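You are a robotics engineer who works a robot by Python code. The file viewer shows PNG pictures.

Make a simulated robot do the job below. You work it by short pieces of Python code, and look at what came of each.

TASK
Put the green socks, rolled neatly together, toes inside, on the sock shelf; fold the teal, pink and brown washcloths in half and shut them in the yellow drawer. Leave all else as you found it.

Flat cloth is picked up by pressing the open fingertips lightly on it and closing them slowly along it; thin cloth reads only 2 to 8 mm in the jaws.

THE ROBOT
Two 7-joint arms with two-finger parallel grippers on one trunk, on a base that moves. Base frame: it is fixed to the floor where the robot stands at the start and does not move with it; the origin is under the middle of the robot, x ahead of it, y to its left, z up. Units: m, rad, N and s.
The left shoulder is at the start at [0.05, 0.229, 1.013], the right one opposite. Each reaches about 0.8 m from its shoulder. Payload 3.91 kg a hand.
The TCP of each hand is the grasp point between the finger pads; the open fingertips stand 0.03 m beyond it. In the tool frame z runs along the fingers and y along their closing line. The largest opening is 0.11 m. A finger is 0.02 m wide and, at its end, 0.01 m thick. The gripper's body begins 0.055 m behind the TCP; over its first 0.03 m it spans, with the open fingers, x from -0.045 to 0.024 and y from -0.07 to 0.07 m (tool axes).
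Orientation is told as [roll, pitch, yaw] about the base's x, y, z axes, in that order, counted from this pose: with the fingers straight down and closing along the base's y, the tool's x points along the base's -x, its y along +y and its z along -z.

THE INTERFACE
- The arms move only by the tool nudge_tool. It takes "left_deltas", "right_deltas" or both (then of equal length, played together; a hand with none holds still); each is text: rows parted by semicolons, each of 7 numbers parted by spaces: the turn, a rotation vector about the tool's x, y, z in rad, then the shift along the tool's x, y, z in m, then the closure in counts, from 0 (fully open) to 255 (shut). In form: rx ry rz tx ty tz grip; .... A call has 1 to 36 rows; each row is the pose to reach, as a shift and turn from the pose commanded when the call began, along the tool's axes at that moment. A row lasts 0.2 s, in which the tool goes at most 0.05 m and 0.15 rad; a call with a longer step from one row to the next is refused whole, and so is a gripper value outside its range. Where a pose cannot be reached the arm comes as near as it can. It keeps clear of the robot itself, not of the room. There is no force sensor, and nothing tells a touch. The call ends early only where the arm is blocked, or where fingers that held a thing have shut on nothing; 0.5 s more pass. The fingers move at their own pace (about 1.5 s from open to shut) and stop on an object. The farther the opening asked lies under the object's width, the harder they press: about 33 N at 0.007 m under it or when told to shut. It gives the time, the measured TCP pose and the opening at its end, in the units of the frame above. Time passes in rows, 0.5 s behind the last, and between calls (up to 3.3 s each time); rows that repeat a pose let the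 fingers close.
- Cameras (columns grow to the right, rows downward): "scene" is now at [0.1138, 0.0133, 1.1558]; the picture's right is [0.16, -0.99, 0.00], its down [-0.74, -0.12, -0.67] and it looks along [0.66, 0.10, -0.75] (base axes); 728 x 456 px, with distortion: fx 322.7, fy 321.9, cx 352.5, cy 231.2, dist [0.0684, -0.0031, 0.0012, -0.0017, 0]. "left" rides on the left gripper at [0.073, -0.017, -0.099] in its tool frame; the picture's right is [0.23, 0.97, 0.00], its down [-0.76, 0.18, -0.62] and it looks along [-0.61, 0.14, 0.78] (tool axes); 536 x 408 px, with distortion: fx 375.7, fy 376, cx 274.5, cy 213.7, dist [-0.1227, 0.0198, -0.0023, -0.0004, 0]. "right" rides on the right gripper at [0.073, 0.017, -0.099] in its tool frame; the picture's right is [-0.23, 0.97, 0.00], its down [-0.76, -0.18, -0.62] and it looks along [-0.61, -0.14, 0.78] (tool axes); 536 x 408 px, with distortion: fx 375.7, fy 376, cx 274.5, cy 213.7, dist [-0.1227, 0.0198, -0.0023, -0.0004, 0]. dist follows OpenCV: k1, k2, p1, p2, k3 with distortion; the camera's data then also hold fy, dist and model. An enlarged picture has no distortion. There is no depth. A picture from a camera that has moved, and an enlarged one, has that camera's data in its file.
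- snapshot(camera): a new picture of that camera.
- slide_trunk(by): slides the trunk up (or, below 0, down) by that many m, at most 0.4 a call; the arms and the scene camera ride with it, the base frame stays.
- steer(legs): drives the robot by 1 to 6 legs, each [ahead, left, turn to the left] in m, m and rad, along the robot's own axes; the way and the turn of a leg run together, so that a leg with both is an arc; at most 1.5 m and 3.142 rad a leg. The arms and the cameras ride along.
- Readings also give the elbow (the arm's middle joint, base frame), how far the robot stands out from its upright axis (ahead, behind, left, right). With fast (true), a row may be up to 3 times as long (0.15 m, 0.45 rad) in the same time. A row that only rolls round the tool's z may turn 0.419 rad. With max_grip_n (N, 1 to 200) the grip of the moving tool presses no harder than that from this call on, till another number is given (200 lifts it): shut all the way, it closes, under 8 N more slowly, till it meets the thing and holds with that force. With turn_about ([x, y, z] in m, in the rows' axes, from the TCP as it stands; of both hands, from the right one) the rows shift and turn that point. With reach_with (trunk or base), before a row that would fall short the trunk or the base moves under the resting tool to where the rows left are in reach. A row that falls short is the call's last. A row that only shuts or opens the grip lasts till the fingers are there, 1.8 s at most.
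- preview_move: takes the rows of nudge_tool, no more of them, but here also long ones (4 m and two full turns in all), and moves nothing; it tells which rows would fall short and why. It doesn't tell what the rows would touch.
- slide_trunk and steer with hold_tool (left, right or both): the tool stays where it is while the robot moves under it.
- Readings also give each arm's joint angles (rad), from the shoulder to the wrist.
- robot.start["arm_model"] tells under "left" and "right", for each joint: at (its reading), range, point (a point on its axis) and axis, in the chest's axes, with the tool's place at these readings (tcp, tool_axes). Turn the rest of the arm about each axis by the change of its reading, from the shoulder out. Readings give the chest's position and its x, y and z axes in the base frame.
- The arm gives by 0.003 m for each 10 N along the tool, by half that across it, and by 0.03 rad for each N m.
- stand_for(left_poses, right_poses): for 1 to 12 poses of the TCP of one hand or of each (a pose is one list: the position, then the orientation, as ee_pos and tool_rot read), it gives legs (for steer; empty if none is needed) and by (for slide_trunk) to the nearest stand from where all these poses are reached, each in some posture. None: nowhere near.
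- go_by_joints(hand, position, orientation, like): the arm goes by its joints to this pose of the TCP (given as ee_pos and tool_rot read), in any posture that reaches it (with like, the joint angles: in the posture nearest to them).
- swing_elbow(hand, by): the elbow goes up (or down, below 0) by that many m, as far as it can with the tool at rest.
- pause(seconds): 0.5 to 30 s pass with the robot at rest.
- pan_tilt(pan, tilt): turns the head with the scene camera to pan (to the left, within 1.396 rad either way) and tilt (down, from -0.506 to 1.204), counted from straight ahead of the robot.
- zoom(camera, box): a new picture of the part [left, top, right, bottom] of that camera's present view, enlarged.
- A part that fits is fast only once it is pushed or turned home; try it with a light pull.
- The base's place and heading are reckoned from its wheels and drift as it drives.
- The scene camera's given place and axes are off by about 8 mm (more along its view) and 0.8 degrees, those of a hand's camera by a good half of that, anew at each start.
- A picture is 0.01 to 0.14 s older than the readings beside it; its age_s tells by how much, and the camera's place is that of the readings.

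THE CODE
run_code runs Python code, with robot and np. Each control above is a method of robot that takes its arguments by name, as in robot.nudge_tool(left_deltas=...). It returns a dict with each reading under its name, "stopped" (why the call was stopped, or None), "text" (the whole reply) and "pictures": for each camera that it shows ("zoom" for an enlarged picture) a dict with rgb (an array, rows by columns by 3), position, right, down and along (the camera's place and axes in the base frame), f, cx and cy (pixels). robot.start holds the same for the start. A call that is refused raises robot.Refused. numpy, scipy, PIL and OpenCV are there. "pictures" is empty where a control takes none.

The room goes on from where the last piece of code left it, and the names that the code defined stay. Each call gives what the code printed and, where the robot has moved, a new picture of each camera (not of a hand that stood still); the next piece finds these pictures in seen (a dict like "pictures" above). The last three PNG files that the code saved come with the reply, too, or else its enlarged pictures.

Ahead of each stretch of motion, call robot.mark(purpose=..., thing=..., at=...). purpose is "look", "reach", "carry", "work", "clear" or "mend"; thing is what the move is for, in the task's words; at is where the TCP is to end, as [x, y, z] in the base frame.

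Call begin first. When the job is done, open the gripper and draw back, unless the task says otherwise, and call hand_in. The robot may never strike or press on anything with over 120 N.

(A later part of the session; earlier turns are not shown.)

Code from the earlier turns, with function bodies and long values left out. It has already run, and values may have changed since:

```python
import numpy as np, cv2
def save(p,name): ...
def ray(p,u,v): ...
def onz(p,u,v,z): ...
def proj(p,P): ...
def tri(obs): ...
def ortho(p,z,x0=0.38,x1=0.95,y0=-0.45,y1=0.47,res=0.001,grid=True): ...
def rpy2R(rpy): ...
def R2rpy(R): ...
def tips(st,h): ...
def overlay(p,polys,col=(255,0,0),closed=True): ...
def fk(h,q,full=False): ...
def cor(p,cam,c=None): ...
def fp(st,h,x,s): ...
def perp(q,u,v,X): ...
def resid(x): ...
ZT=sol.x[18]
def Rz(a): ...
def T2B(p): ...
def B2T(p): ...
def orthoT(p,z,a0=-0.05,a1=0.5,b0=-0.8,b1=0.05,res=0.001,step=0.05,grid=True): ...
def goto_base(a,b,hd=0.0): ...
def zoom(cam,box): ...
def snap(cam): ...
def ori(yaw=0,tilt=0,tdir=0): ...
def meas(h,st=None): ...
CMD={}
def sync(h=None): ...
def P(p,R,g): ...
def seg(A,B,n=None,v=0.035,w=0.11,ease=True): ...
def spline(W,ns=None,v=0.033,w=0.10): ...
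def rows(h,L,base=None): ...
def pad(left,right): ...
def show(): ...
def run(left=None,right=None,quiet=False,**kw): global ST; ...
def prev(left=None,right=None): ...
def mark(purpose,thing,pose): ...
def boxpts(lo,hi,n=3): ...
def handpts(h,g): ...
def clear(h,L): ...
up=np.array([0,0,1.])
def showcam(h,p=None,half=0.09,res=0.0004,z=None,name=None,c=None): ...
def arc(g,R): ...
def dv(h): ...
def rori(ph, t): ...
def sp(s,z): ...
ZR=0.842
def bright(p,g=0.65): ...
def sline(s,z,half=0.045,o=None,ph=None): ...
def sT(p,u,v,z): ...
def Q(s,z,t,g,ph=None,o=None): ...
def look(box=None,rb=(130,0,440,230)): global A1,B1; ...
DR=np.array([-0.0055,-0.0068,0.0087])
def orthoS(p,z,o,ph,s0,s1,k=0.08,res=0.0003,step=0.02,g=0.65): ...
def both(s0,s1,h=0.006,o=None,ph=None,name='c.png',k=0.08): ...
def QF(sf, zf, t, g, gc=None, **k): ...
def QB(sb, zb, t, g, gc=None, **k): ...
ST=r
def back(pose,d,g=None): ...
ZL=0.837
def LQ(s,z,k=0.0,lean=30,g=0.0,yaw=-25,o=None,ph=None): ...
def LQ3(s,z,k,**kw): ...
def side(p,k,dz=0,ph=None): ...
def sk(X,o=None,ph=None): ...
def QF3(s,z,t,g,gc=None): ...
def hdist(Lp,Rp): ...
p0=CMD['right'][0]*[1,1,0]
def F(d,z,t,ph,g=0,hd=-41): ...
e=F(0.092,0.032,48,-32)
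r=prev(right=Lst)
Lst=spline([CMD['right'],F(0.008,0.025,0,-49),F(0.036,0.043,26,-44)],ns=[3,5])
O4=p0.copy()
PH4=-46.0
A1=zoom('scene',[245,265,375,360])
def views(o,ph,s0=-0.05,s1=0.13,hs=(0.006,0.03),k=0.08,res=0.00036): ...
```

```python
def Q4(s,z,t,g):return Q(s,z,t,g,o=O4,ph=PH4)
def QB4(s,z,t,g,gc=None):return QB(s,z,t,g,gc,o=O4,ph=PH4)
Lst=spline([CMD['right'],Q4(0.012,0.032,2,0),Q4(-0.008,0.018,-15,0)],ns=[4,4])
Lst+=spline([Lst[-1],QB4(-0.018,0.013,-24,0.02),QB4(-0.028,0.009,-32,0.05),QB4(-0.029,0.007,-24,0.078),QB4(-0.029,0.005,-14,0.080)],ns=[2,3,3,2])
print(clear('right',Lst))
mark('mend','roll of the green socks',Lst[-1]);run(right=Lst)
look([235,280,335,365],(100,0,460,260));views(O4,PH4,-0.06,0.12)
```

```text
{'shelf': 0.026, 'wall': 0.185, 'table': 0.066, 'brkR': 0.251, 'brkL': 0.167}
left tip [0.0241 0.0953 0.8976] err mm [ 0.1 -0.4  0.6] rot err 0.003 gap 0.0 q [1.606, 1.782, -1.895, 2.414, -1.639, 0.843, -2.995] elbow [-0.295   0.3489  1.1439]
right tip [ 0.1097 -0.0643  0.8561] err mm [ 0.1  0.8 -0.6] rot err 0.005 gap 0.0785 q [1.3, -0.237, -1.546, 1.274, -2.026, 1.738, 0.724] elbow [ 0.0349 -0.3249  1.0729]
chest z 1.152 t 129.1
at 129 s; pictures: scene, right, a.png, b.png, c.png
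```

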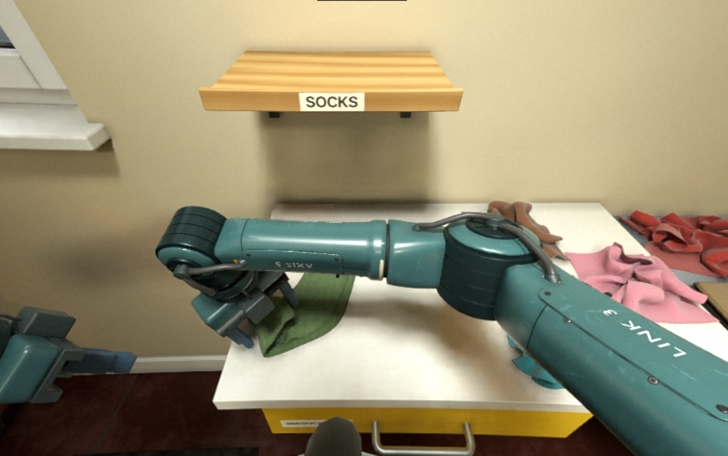

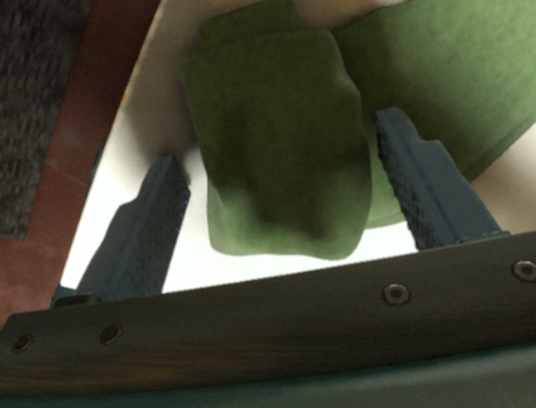

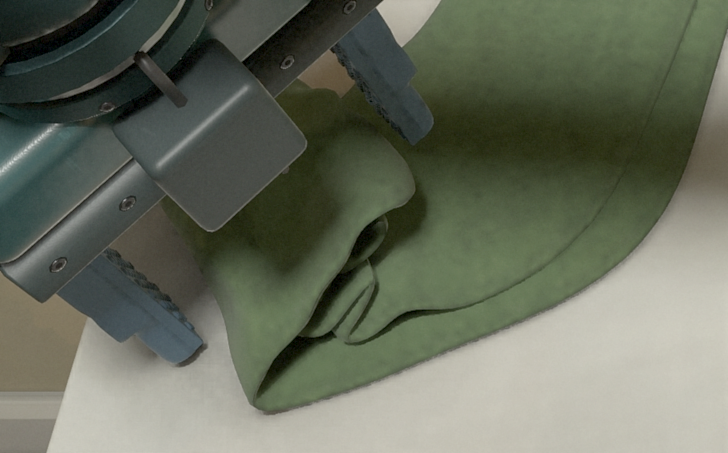

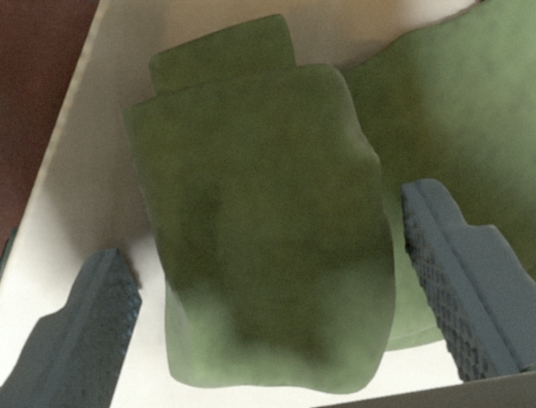

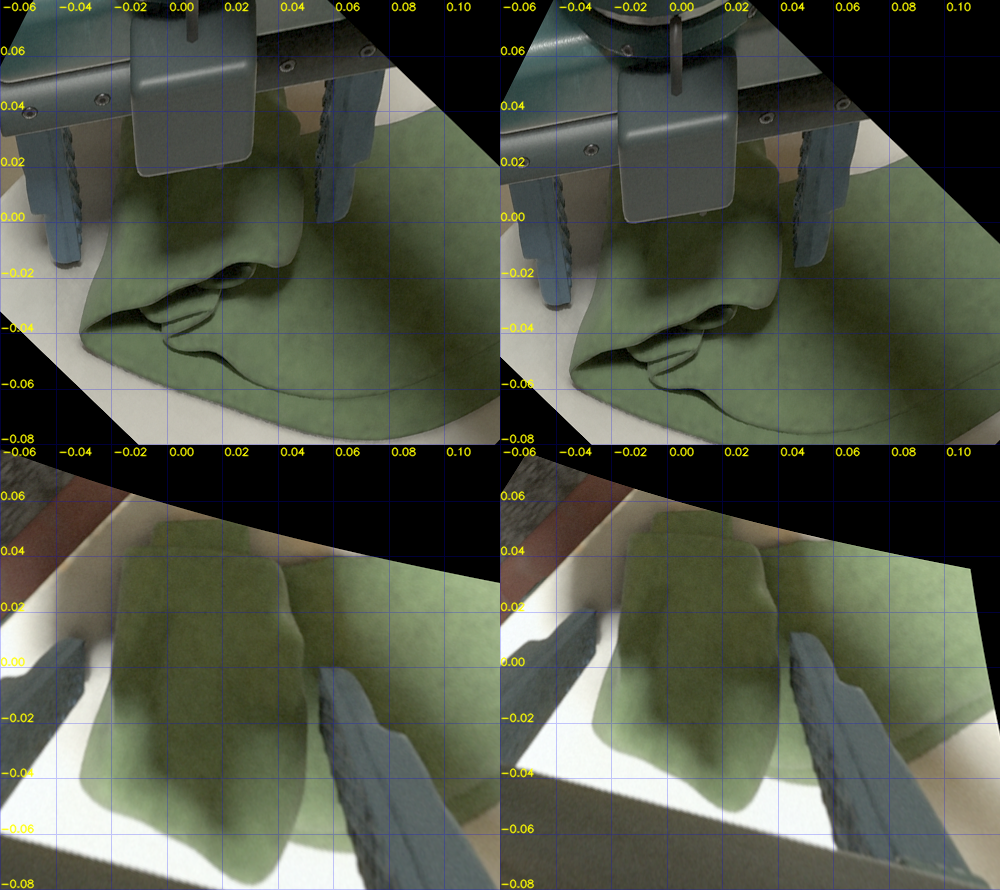

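```python
def two(sb,zb,sf,zf,gc=None,o=None,ph=None):
    g=np.hypot(sf-sb,zf-zb);t=np.degrees(np.arctan2(zb-zf,sf-sb))
    return QB(sb,zb,t,g,gc,o=O4 if o is None else o,ph=PH4 if ph is None else ph)
Lst=[two(-0.028,0.010,0.046,0.021),two(-0.026,0.014,0.042,0.019),two(-0.022,0.015,0.037,0.019),two(-0.016,0.015,0.033,0.019),two(-0.009,0.016,0.030,0.019),two(-0.001,0.017,0.029,0.020),two(0.007,0.018,0.028,0.021),two(0.013,0.019,0.027,0.0215),two(0.018,0.020,0.026,0.0215,0.0)]
Lst+=[Lst[-1]]
mark('mend','roll of the green socks',Lst[-1]);run(right=Lst,quiet=True);print('gap',ST['right_finger_gap'])
save(bright(zoom('scene',[250,285,340,360]),0.55),'c.png')
if ST['right_finger_gap']>0.005:
    Lst=spline([CMD['right'],Q4(0.008,0.034,-10,0),Q4(-0.030,0.036,-8,0)],ns=[3,4])
    mark('mend','roll of the green socks',Lst[-1]);run(right=Lst)
look([225,285,335,370],(100,0,460,260))
```

```text
gap 0.0085
left tip [0.024  0.0953 0.8979] err mm [ 0.  -0.4  0.9] rot err 0.003 gap 0.0 q [1.607, 1.784, -1.895, 2.414, -1.639, 0.843, -2.995] elbow [-0.295   0.3489  1.1439]
right tip [ 0.0816 -0.0367  0.8773] err mm [-0.3 -0.2 -0.7] rot err 0.004 gap 0.0085 q [1.307, -0.274, -1.485, 1.293, -1.96, 1.744, 0.764] elbow [ 0.0329 -0.3138  1.0769]
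chest z 1.152 t 133.3
at 134 s; pictures: scene, right, c.png, a.png, b.png
```

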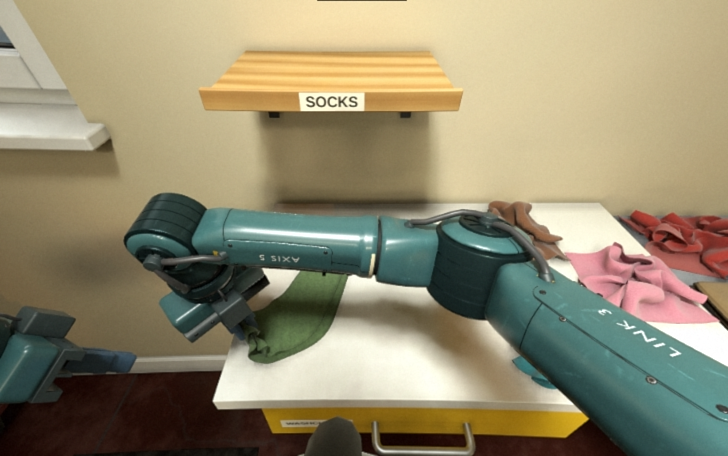

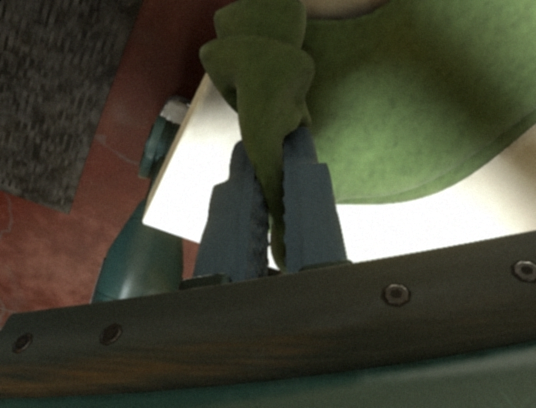

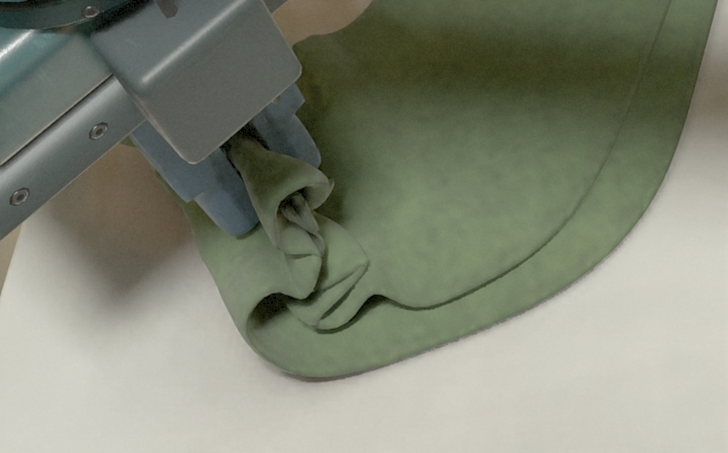

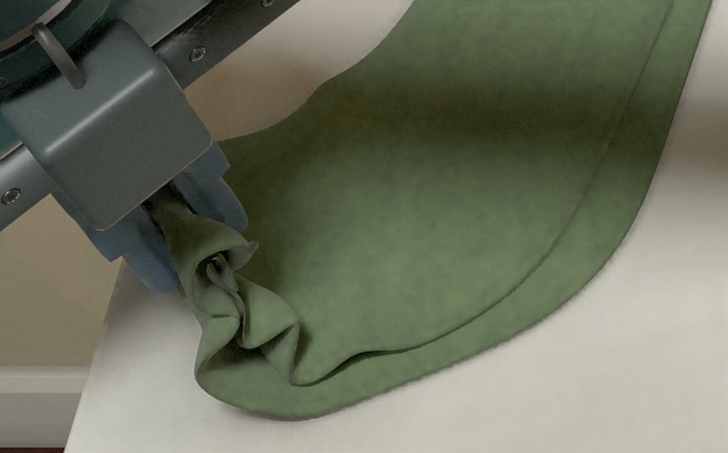

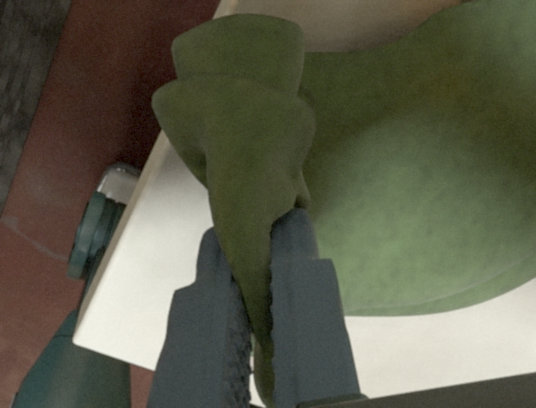

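```python
c0=CMD['right'][0].copy()
Lst=seg(CMD['right'],P([0.088,-0.055,ZR+0.085],rori(-72,0),0),n=7)
print(clear('right',Lst));r=prev(right=Lst)
if 'every row is in reach' in r['text']:
    mark('mend','roll of the green socks',Lst[-1]);run(right=Lst)
look([225,260,365,370],(100,0,460,260));save(bright(zoom('left',[0,20,300,260]),0.55),'c.png')
```

```text
{'shelf': 0.058, 'wall': 0.25, 'table': 0.125, 'brkR': 0.328, 'brkL': 0.228}
every row is in reach
left tip [0.0242 0.0952 0.898 ] err mm [ 0.2 -0.5  1. ] rot err 0.003 gap 0.0 q [1.607, 1.784, -1.894, 2.414, -1.637, 0.845, -2.995] elbow [-0.2959  0.3491  1.143 ]
right tip [ 0.0882 -0.0552  0.9266] err mm [ 0.2 -0.2 -0.4] rot err 0.003 gap 0.0082 q [1.405, -0.154, -1.407, 1.382, -1.77, 1.723, 1.194] elbow [ 0.0487 -0.3504  1.105 ]
chest z 1.1513 t 136.1
at 136 s; pictures: scene, right, a.png, b.png, c.png
```

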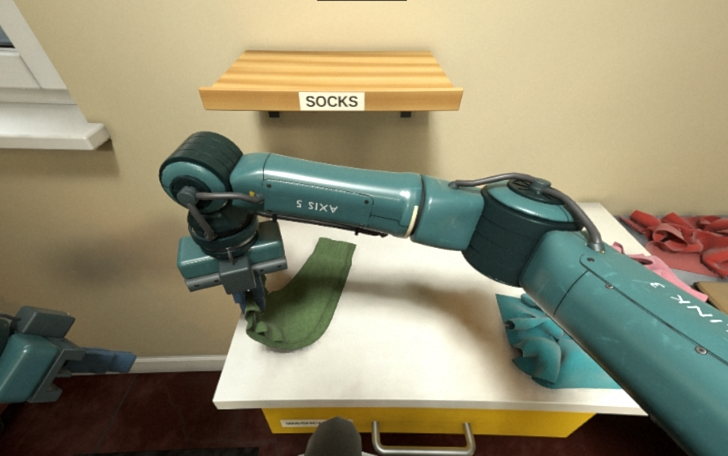

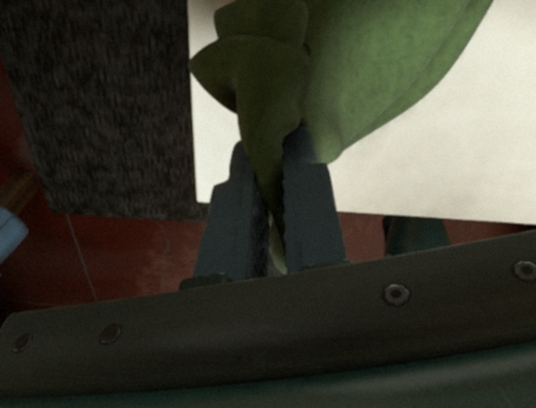

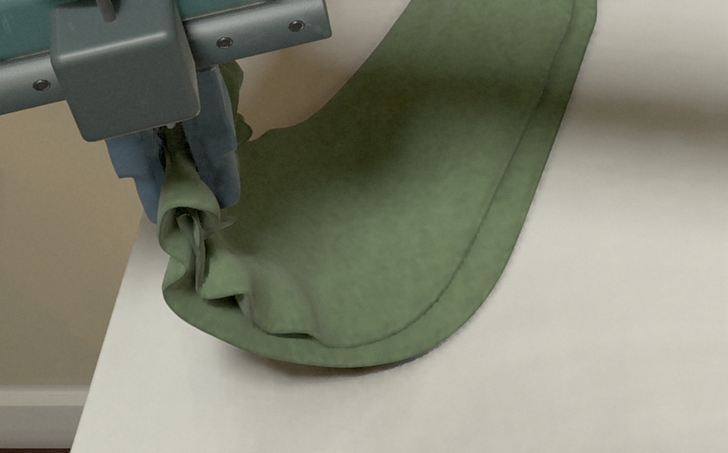

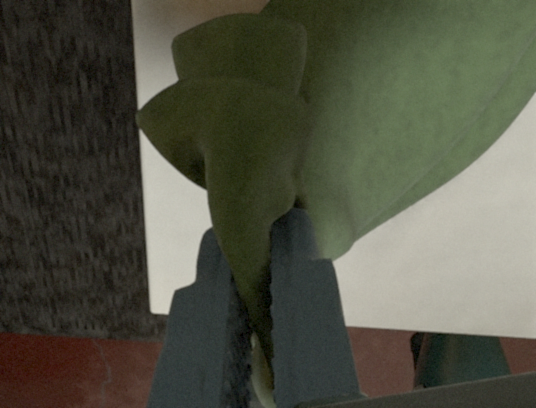

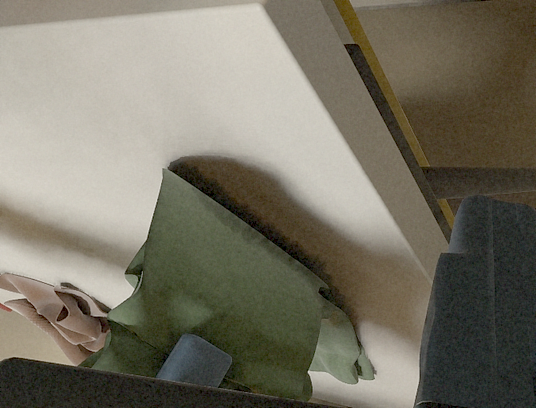

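```python
save(bright(zoom('scene',[235,295,305,355]),0.5),'a.png')
A1=zoom('scene',[225,225,385,365])
save(bright(orthoT(A1,ZT+0.004,0.03,0.37,-0.26,0.02,0.0005,0.02)),'c.png')
```

```text
at 136 s; pictures: a.png, c.png
```

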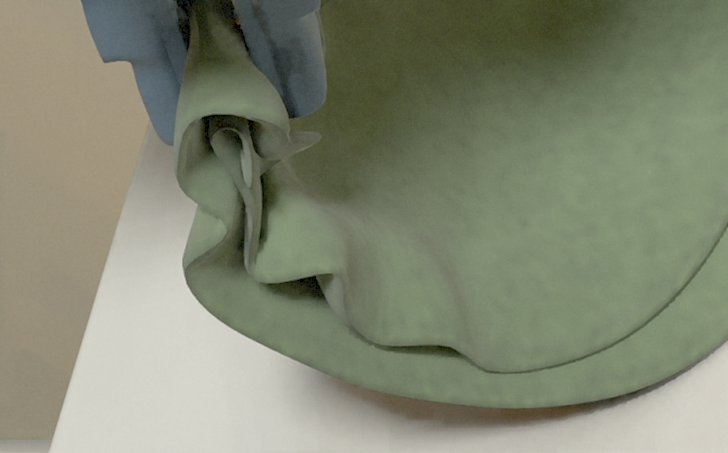

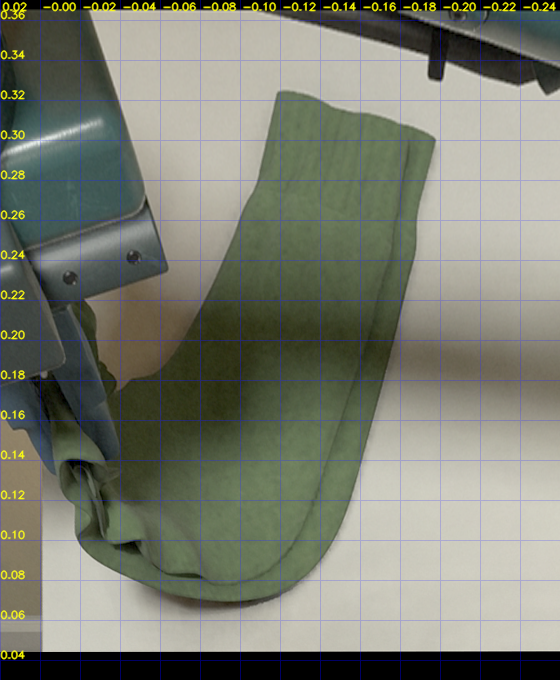

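```python
O5=np.array([0.109,-0.039,0]);PH5=-73.0;OL5=O5-DR*[1,1,0]
def Q5(s,z,t,g):return Q(s,z,t,g,o=O5,ph=PH5)
def LQ5(s,z,k,lean=38,yaw=-42):return LQ(s,z,k,lean=lean,yaw=yaw,o=OL5,ph=PH5)
e=Q5(0.0,0.022,50,0)
Rp=spline([CMD['right'],Q5(-0.008,0.058,2,0),Q5(-0.018,0.036,18,0),Q5(-0.008,0.028,38,0),e],ns=[3,4,4,3])
Lp=spline([CMD['left'],LQ5(-0.17,0.065,0.02,32,-30),LQ5(-0.10,0.05,0.028,36,-38),LQ5(-0.045,0.042,0.030)],ns=[7,5,4])
print(clear('right',Rp),clear('left',Lp),hdist(Lp,Rp));r=prev(Lp,Rp)
if 'every row is in reach' in r['text']:
    mark('work','roll of the green socks',e);run(Lp,Rp)
    look([225,270,355,360],(60,0,460,260));views(O5,PH5,-0.07,0.11)
```

```text
{'shelf': 0.065, 'wall': 0.196, 'table': 0.032, 'brkR': 0.241, 'brkL': 0.202} {'shelf': 0.177, 'wall': 0.258, 'table': 0.126, 'brkR': 0.45, 'brkL': 0.279} [0.069 0.073 0.075 0.082 0.088 0.094 0.1   0.105 0.105 0.102 0.098 0.086
 0.077 0.067 0.055 0.043]
left hand would fall short: row 1, 2, 3, 4, 5, 6, 7, 8, 9, 10, 11, 12, 13, 14, 15, 16 (row 1: joint 7 at its end (1 is at the shoulder); short by 0.011 m and 0.017 rad; another posture of the arm reaches the last pose; with reach_with the robot looks for a place from which the rows are in reach)
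at 136 s; pictures: scene
```

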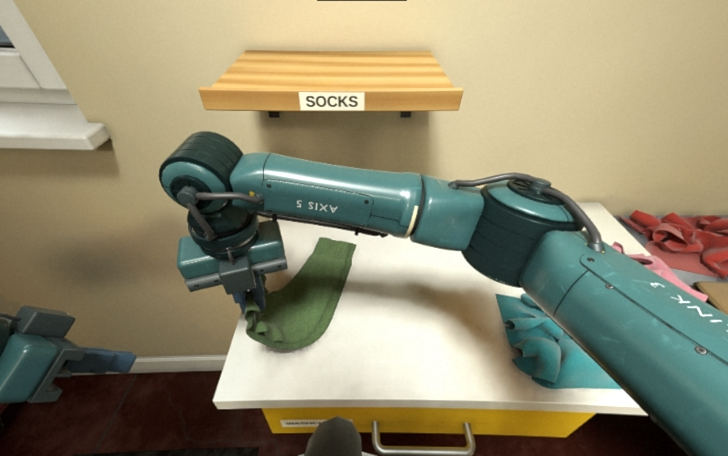

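```python
def LQ5(s,z,k,lean=38,yaw=-18):return LQ(s,z,k,lean=lean,yaw=yaw,o=OL5,ph=PH5)
Lp=spline([CMD['left'],LQ5(-0.16,0.06,-0.01,32,-12),LQ5(-0.10,0.05,0.02,36,-15),LQ5(-0.045,0.042,0.030)],ns=[7,5,4])
print(clear('right',Rp),clear('left',Lp),hdist(Lp,Rp));r=prev(Lp,Rp)
if 'every row is in reach' in r['text']:
    mark('work','roll of the green socks',e);run(Lp,Rp)
    look([225,270,355,360],(60,0,460,260));views(O5,PH5,-0.07,0.11)
```

```text
{'shelf': 0.065, 'wall': 0.196, 'table': 0.032, 'brkR': 0.241, 'brkL': 0.202} {'shelf': 0.157, 'wall': 0.272, 'table': 0.129, 'brkR': 0.428, 'brkL': 0.299} [0.065 0.065 0.064 0.07  0.076 0.081 0.087 0.093 0.095 0.094 0.093 0.086
 0.078 0.069 0.057 0.045]
left hand would fall short: row 9, 10 (row 9: joint 3, 7 at its end (1 is at the shoulder); short by 0.013 m and 0.035 rad; another posture of the arm reaches the last pose; with reach_with the robot looks for a place from which the rows are in reach)
at 136 s; pictures: scene
```

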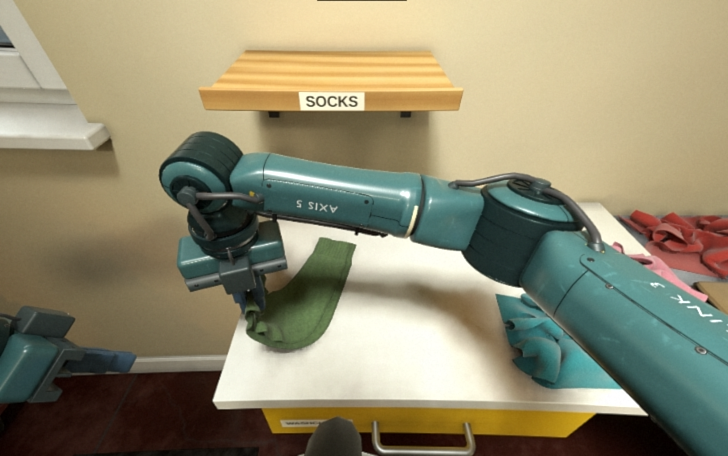

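```python
def LQ5(s,z,k,lean=38,yaw=-18,ld=-48):
    return P(OL5+dv(PH5)*s+dv(PH5+90)*k+up*(ZL+z),ori(yaw,lean,ld),0.0)
Lp=spline([CMD['left'],LQ5(-0.15,0.06,-0.03,32,-18),LQ5(-0.10,0.05,0.010,36),LQ5(-0.045,0.042,0.028)],ns=[7,5,4])
print(clear('right',Rp),clear('left',Lp),hdist(Lp,Rp));r=prev(Lp,Rp)
if 'every row is in reach' in r['text']:
    mark('work','roll of the green socks',e);run(Lp,Rp)
    look([225,270,355,360],(60,0,460,260));views(O5,PH5,-0.07,0.11)
```

```text
{'shelf': 0.065, 'wall': 0.196, 'table': 0.032, 'brkR': 0.241, 'brkL': 0.202} {'shelf': 0.184, 'wall': 0.296, 'table': 0.112, 'brkR': 0.437, 'brkL': 0.316} [0.061 0.059 0.057 0.059 0.062 0.065 0.07  0.077 0.08  0.082 0.083 0.082
 0.076 0.067 0.055 0.042]
every row is in reach
left tip [0.1283 0.0182 0.879 ] err mm [ 0.2 -0.8 -0. ] rot err 0.002 gap 0.0 q [1.553, 1.306, -1.923, 2.194, -1.892, 0.616, -2.471] elbow [-0.1501  0.3358  1.144 ]
right tip [ 0.1092 -0.0386  0.8632] err mm [ 0.2  0.4 -0.8] rot err 0.003 gap 0.0082 q [0.934, 0.176, -1.161, 1.429, -1.58, 1.121, 0.661] elbow [ 0.0015 -0.4537  0.975 ]
chest z 1.1528 t 139.9
at 140 s; pictures: scene, right, left, a.png, b.png, c.png
```

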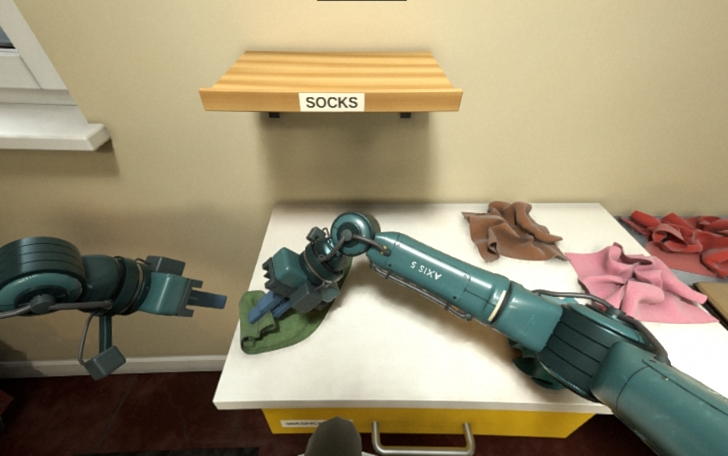

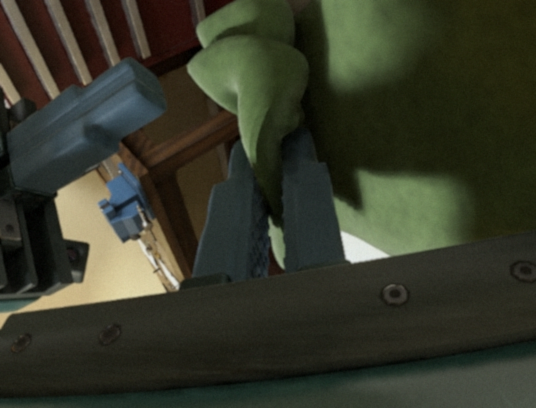

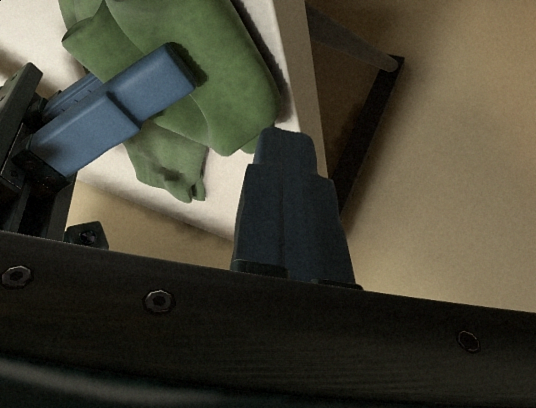

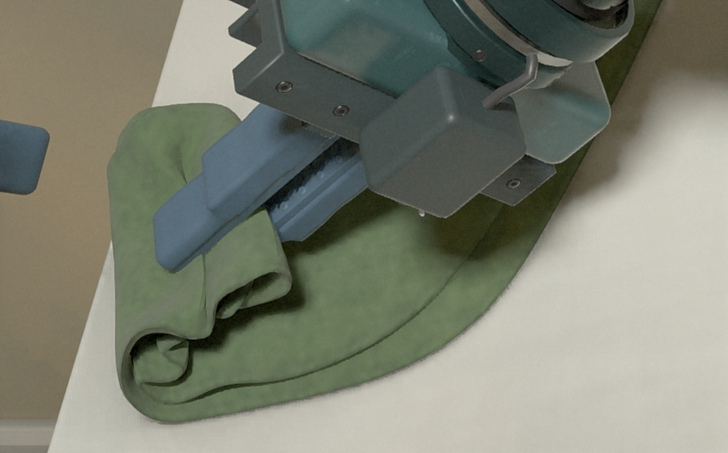

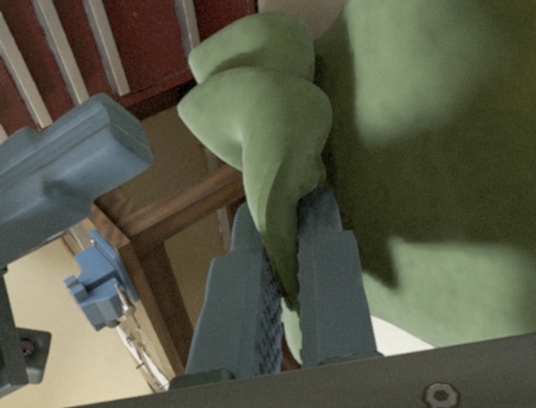

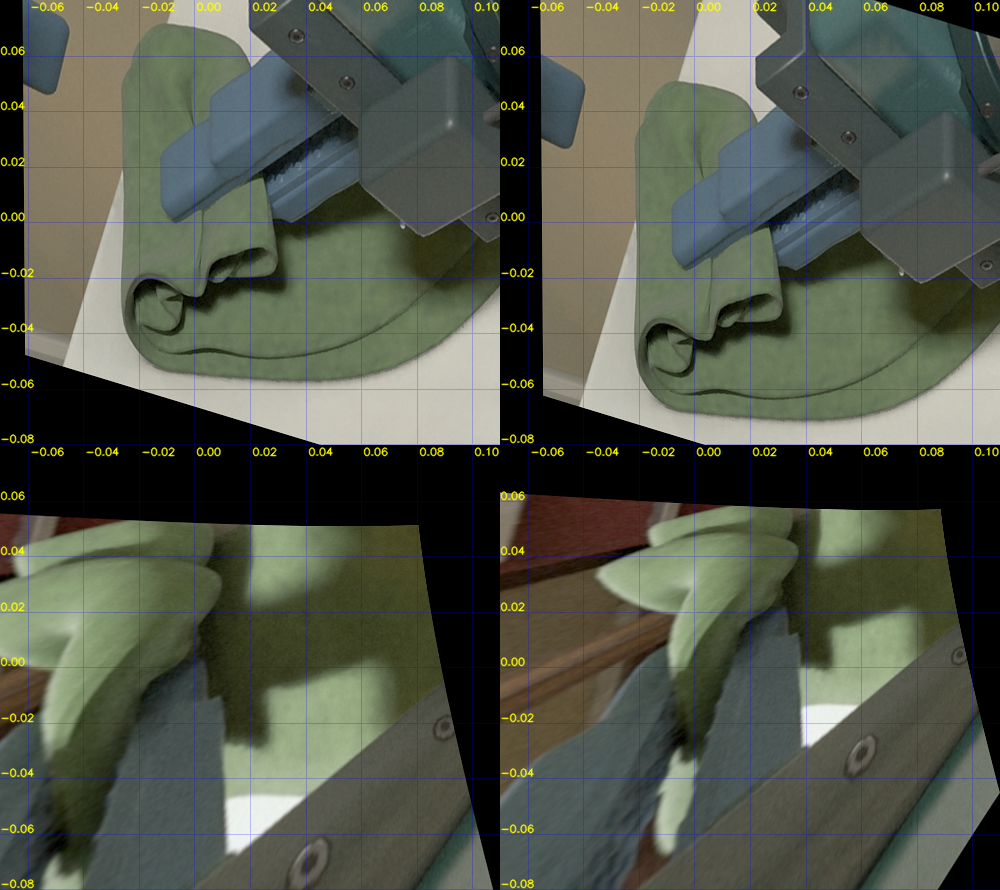

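```python
def QF5(s,z,t,g,gc=None):return QF(s,z,t,g,gc,o=O5,ph=PH5)
o1=QF5(0.003,0.0190,50,0.020)
Lp=spline([CMD['left'],LQ5(-0.012,0.047,0.033,42,ld=-55),LQ5(-0.001,0.015,0.032,48,ld=-58)],ns=[4,5])
Rp=[CMD['right']]*5+[QF5(0.003,0.0190,50,0.014),o1,o1,o1]
Rp+=spline([o1,side(o1,-0.03,ph=PH5),side(o1,-0.066,0.002,ph=PH5),side(o1,-0.076,0.020,ph=PH5),side(QF5(0.006,0.060,46,0.014),-0.058,ph=PH5)],ns=[4,4,2,3])
d=hdist(Lp,Rp);print(d,clear('right',Rp),clear('left',Lp));r=prev(Lp,Rp)
if 'every row is in reach' in r['text'] and d.min()>0.007:
    mark('work','roll of the green socks',Rp[-1]);run(Lp,Rp)
    look([225,275,325,360],(100,0,500,260));save(bright(zoom('left',[0,0,400,280]),0.55),'c.png')
```

```text
[0.034 0.027 0.023 0.021 0.019 0.015 0.009 0.006 0.01  0.015 0.021 0.028
 0.033 0.037 0.037 0.038 0.04  0.04  0.04  0.035 0.03  0.025] {'shelf': 0.104, 'wall': 0.196, 'table': 0.032, 'brkR': 0.241, 'brkL': 0.213} {'shelf': 0.166, 'wall': 0.275, 'table': 0.064, 'brkR': 0.412, 'brkL': 0.295}
every row is in reach
at 140 s; pictures: scene
```

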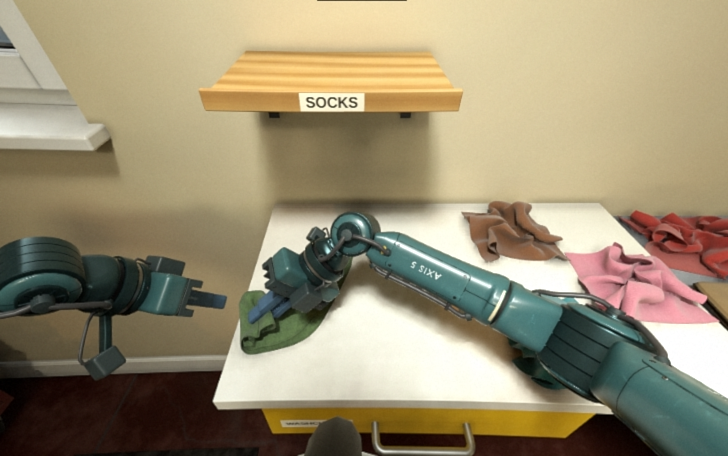

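```python
o1=QF5(0.003,0.0190,50,0.016)
Lp=spline([CMD['left'],LQ5(-0.012,0.047,0.035,42,ld=-58),LQ5(-0.001,0.015,0.034,48,ld=-64)],ns=[4,5])
Rp=[CMD['right']]*6+[QF5(0.003,0.0190,50,0.013),o1,o1]
Rp+=spline([o1,side(o1,-0.03,ph=PH5),side(o1,-0.066,0.002,ph=PH5),side(o1,-0.076,0.020,ph=PH5),side(QF5(0.006,0.060,46,0.014),-0.058,ph=PH5)],ns=[4,4,2,3])
d=hdist(Lp,Rp);print(d);r=prev(Lp,Rp)
if 'every row is in reach' in r['text'] and d.min()>0.008:
    mark('work','roll of the green socks',Rp[-1]);run(Lp,Rp)
    look([225,275,325,360],(100,0,500,260));save(bright(zoom('left',[0,0,400,280]),0.55),'c.png')
```

```text
[0.034 0.028 0.025 0.023 0.021 0.019 0.016 0.01  0.012 0.018 0.025 0.032
 0.04  0.046 0.048 0.05  0.053 0.053 0.052 0.048 0.042 0.034]
every row is in reach
left tip [ 0.1477 -0.0217  0.8545] err mm [ 1.  -0.4  2.5] rot err 0.009 gap 0.0 q [1.375, 1.187, -1.859, 1.983, -1.349, 0.391, -2.969] elbow [-0.119   0.3213  1.121 ]
right tip [ 0.0535 -0.0566  0.9069] err mm [-0.3  0.5 -0.1] rot err 0.004 gap 0.0129 q [0.974, 0.278, -1.185, 1.765, -1.674, 1.161, 0.963] elbow [ 0.0037 -0.4844  0.9878]
chest z 1.1528 t 145.0
at 145 s; pictures: scene, right, left, a.png, b.png, c.png
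```

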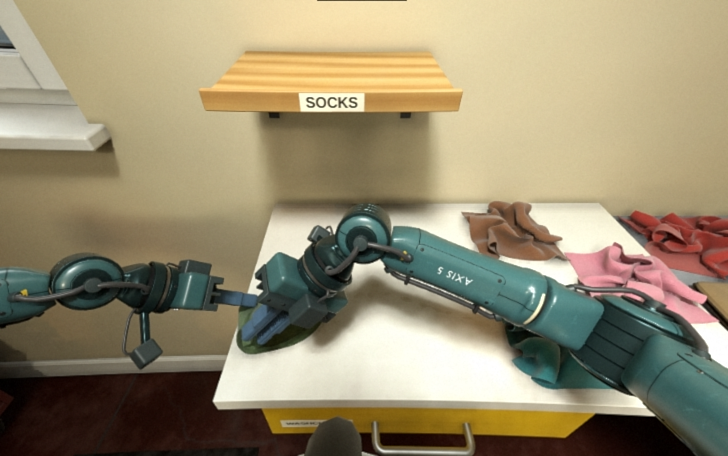

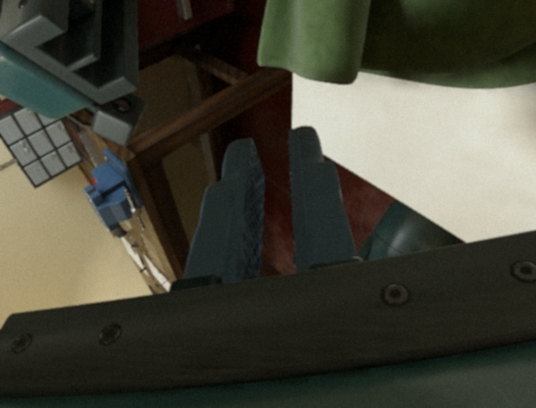

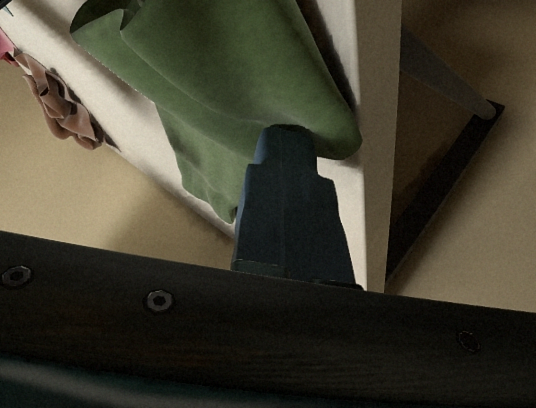

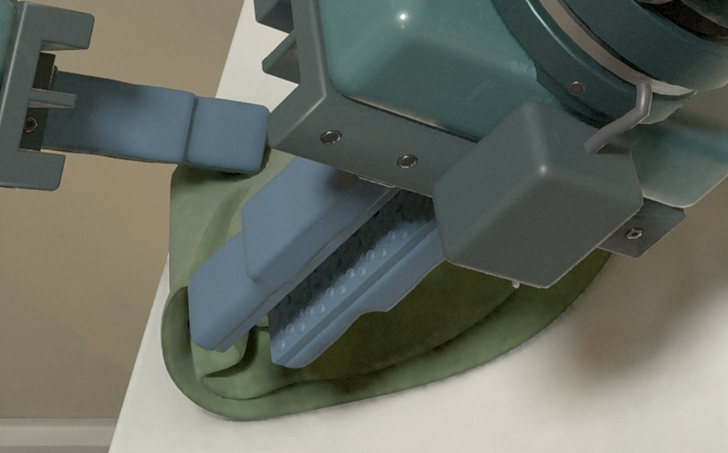

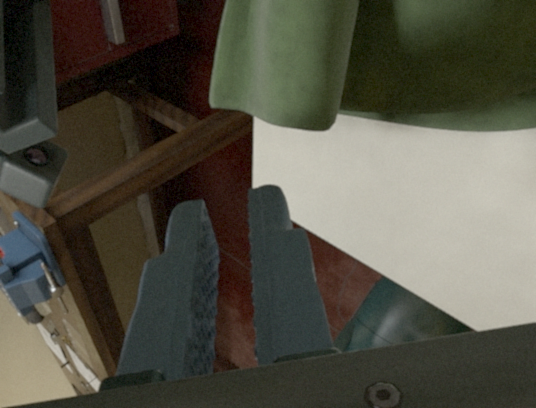

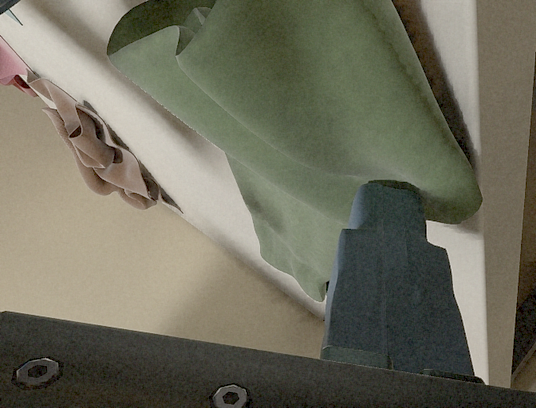

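```python
Rp=spline([CMD['right'],side(QF5(-0.002,0.058,42,0.012),-0.014,ph=PH5),QF5(0.000,0.036,40,0.012),QF5(0.003,0.020,39,0.012)],ns=[4,3,3])
Lp=[CMD['left']]*10
Lp+=spline([Lp[-1],LQ5(-0.014,0.029,0.036,48,ld=-62),LQ5(-0.07,0.05,0.025,42,ld=-54),LQ5(-0.16,0.06,-0.02,32)],ns=[2,3,5])
Rp+=[Rp[-1]]*4+spline([Rp[-1],QF5(0.003,0.018,28,0.040),QF5(0.003,0.017,6,0.045),QF5(0.003,0.0165,-16,0.046)],ns=[5,4,4])
d=hdist(Lp,Rp);print(d,clear('right',Rp),clear('left',Lp));r=prev(Lp,Rp)
if 'every row is in reach' in r['text'] and d.min()>0.009:
    mark('work','roll of the green socks',Rp[-1]);run(Lp,Rp)
    look([220,280,330,365],(100,0,460,260));views(O5,PH5,-0.07,0.11,hs=(0.006,0.022))
```

```text
[0.027 0.025 0.021 0.021 0.024 0.022 0.018 0.014 0.012 0.01  0.013 0.021
 0.025 0.04  0.052 0.062 0.072 0.081 0.089 0.091 0.081 0.071 0.061 0.053
 0.04  0.031 0.027] {'shelf': 0.068, 'wall': 0.201, 'table': 0.054, 'brkR': 0.247, 'brkL': 0.203} {'shelf': 0.181, 'wall': 0.267, 'table': 0.074, 'brkR': 0.416, 'brkL': 0.3}
right hand would fall short: row 27 (row 27: joint 2 at its end (1 is at the shoulder); short by 0.005 m and 0.105 rad; no clear posture reaches the last pose from here; it does with the base 0.071 m ahead and 0.071 to the left; it does with the tool turned by [0.227, 0.14, 0.0] rad about the base axes; with reach_with the robot looks for a place from which the rows are in reach)
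at 145 s; pictures: scene
```

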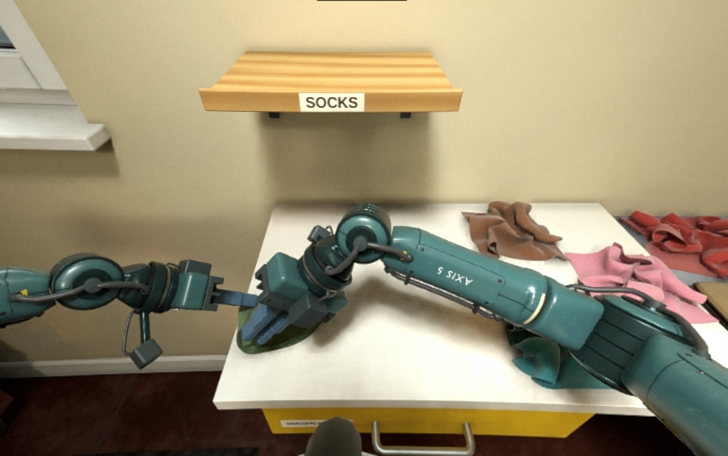

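```python
robot.mark(purpose='work',thing='roll of the green socks',at=[float(x) for x in ST['right_ee_pos']])
r=robot.steer(legs=[[0.0,0.02,0.33]],hold_tool='both');ST=r;print(r['stopped'],r['robot x, y, heading']);show()
look([330,270,470,370],(100,0,500,260))
```

```text
None [0.1649, 0.1323, 0.579]
left tip [ 0.1494 -0.0294  0.854 ] err mm [ 2.7 -8.1  2. ] rot err 0.014 gap 0.0 q [1.236, 0.654, -1.606, 1.681, -1.372, 0.621, -3.009] elbow [-0.1474  0.3051  1.067 ]
right tip [ 0.055  -0.0632  0.9065] err mm [ 1.1 -6.2 -0.5] rot err 0.019 gap 0.0129 q [0.833, 0.759, -1.042, 2.1, -1.709, 1.052, 1.127] elbow [ 0.0474 -0.5058  0.9999]
chest z 1.1523 t 148.3
at 149 s; pictures: scene, right, left, a.png, b.png
```

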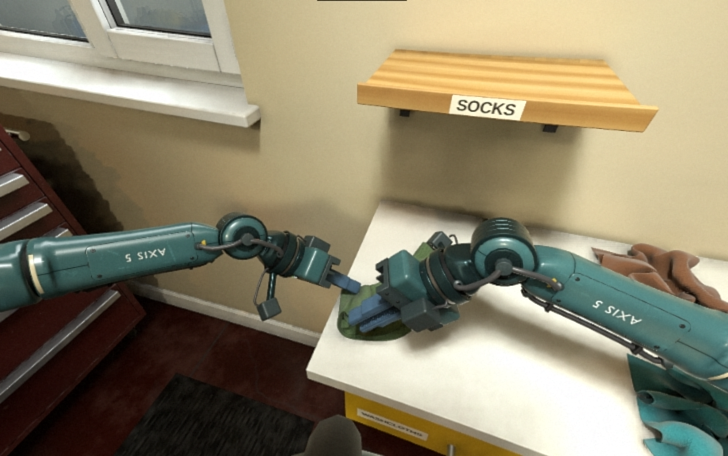

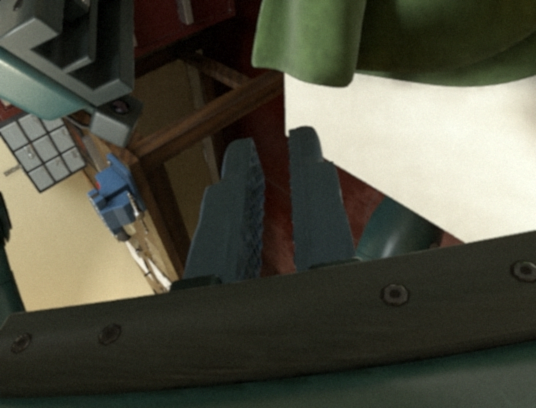

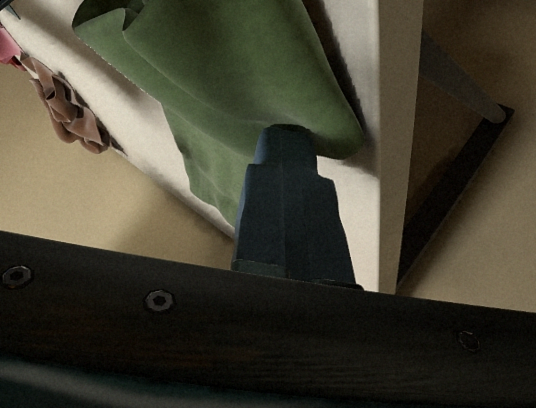

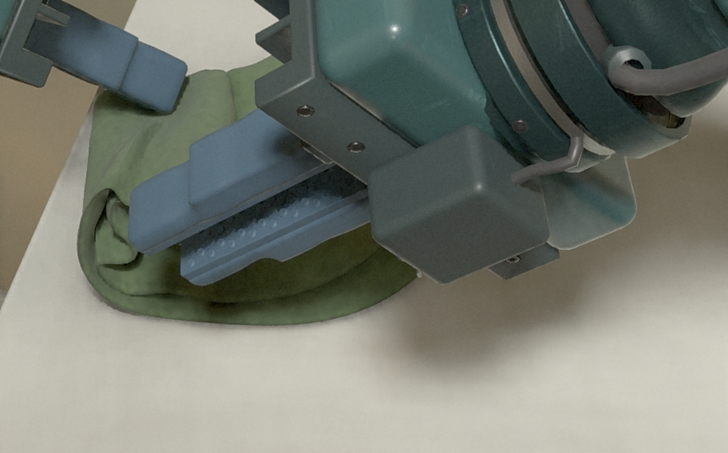

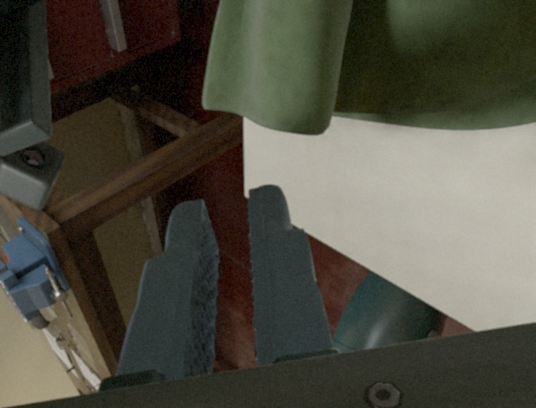

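```python
Zc=zoom('scene',[290,330,380,400]);save(Zc,'c.png')
sync();CMD['left']=(CMD['left'][0]-up*.002,CMD['left'][1],0.0)
sh=np.array([0.0015,-0.007,0]);O5=O5+sh;OL5=OL5+sh
Rp=spline([CMD['right'],side(QF5(-0.002,0.058,42,0.012),-0.014,ph=PH5),QF5(0.000,0.036,40,0.012),QF5(0.003,0.020,39,0.012)],ns=[4,3,3])
Lp=[CMD['left']]*10
Lp+=spline([Lp[-1],LQ5(-0.014,0.029,0.036,47,-14,ld=-60),LQ5(-0.07,0.05,0.025,40,-5,ld=-50),LQ5(-0.18,0.06,-0.0,30,0,ld=-45)],ns=[2,3,5])
Rp+=[Rp[-1]]*4+spline([Rp[-1],QF5(0.003,0.018,28,0.040),QF5(0.003,0.017,6,0.045),QF5(0.003,0.0165,-16,0.046)],ns=[5,4,4])
d=hdist(Lp,Rp);print(d,clear('right',Rp),clear('left',Lp));r=prev(Lp,Rp)
if 'every row is in reach' in r['text'] and d.min()>0.009:
    mark('work','roll of the green socks',Rp[-1]);run(Lp,Rp)
    look([310,270,440,365],(100,0,460,260));views(O5,PH5,-0.07,0.11,hs=(0.006,0.022))
```

```text
[0.027 0.025 0.021 0.021 0.024 0.022 0.017 0.014 0.012 0.011 0.012 0.02
 0.024 0.038 0.051 0.065 0.077 0.089 0.101 0.11  0.101 0.09  0.08  0.072
 0.059 0.049 0.044] {'shelf': 0.067, 'wall': 0.2, 'table': 0.054, 'brkR': 0.242, 'brkL': 0.204} {'shelf': 0.173, 'wall': 0.263, 'table': 0.069, 'brkR': 0.409, 'brkL': 0.296}
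every row is in reach
left tip [0.0633 0.132  0.8992] err mm [-0.1 -1.   2.2] rot err 0.002 gap 0.0 q [1.511, 1.121, -1.716, 2.056, -1.593, 0.892, -2.541] elbow [-0.2644  0.3695  1.1399]
right tip [ 0.1056 -0.028   0.853 ] err mm [ 0.7 -0.2  0.8] rot err 0.004 gap 0.0445 q [1.356, 0.037, -1.583, 1.395, -1.836, 1.787, 1.374] elbow [ 0.0988 -0.2698  1.0859]
chest z 1.1523 t 154.7
at 155 s; pictures: scene, right, left, a.png, b.png, c.png
```

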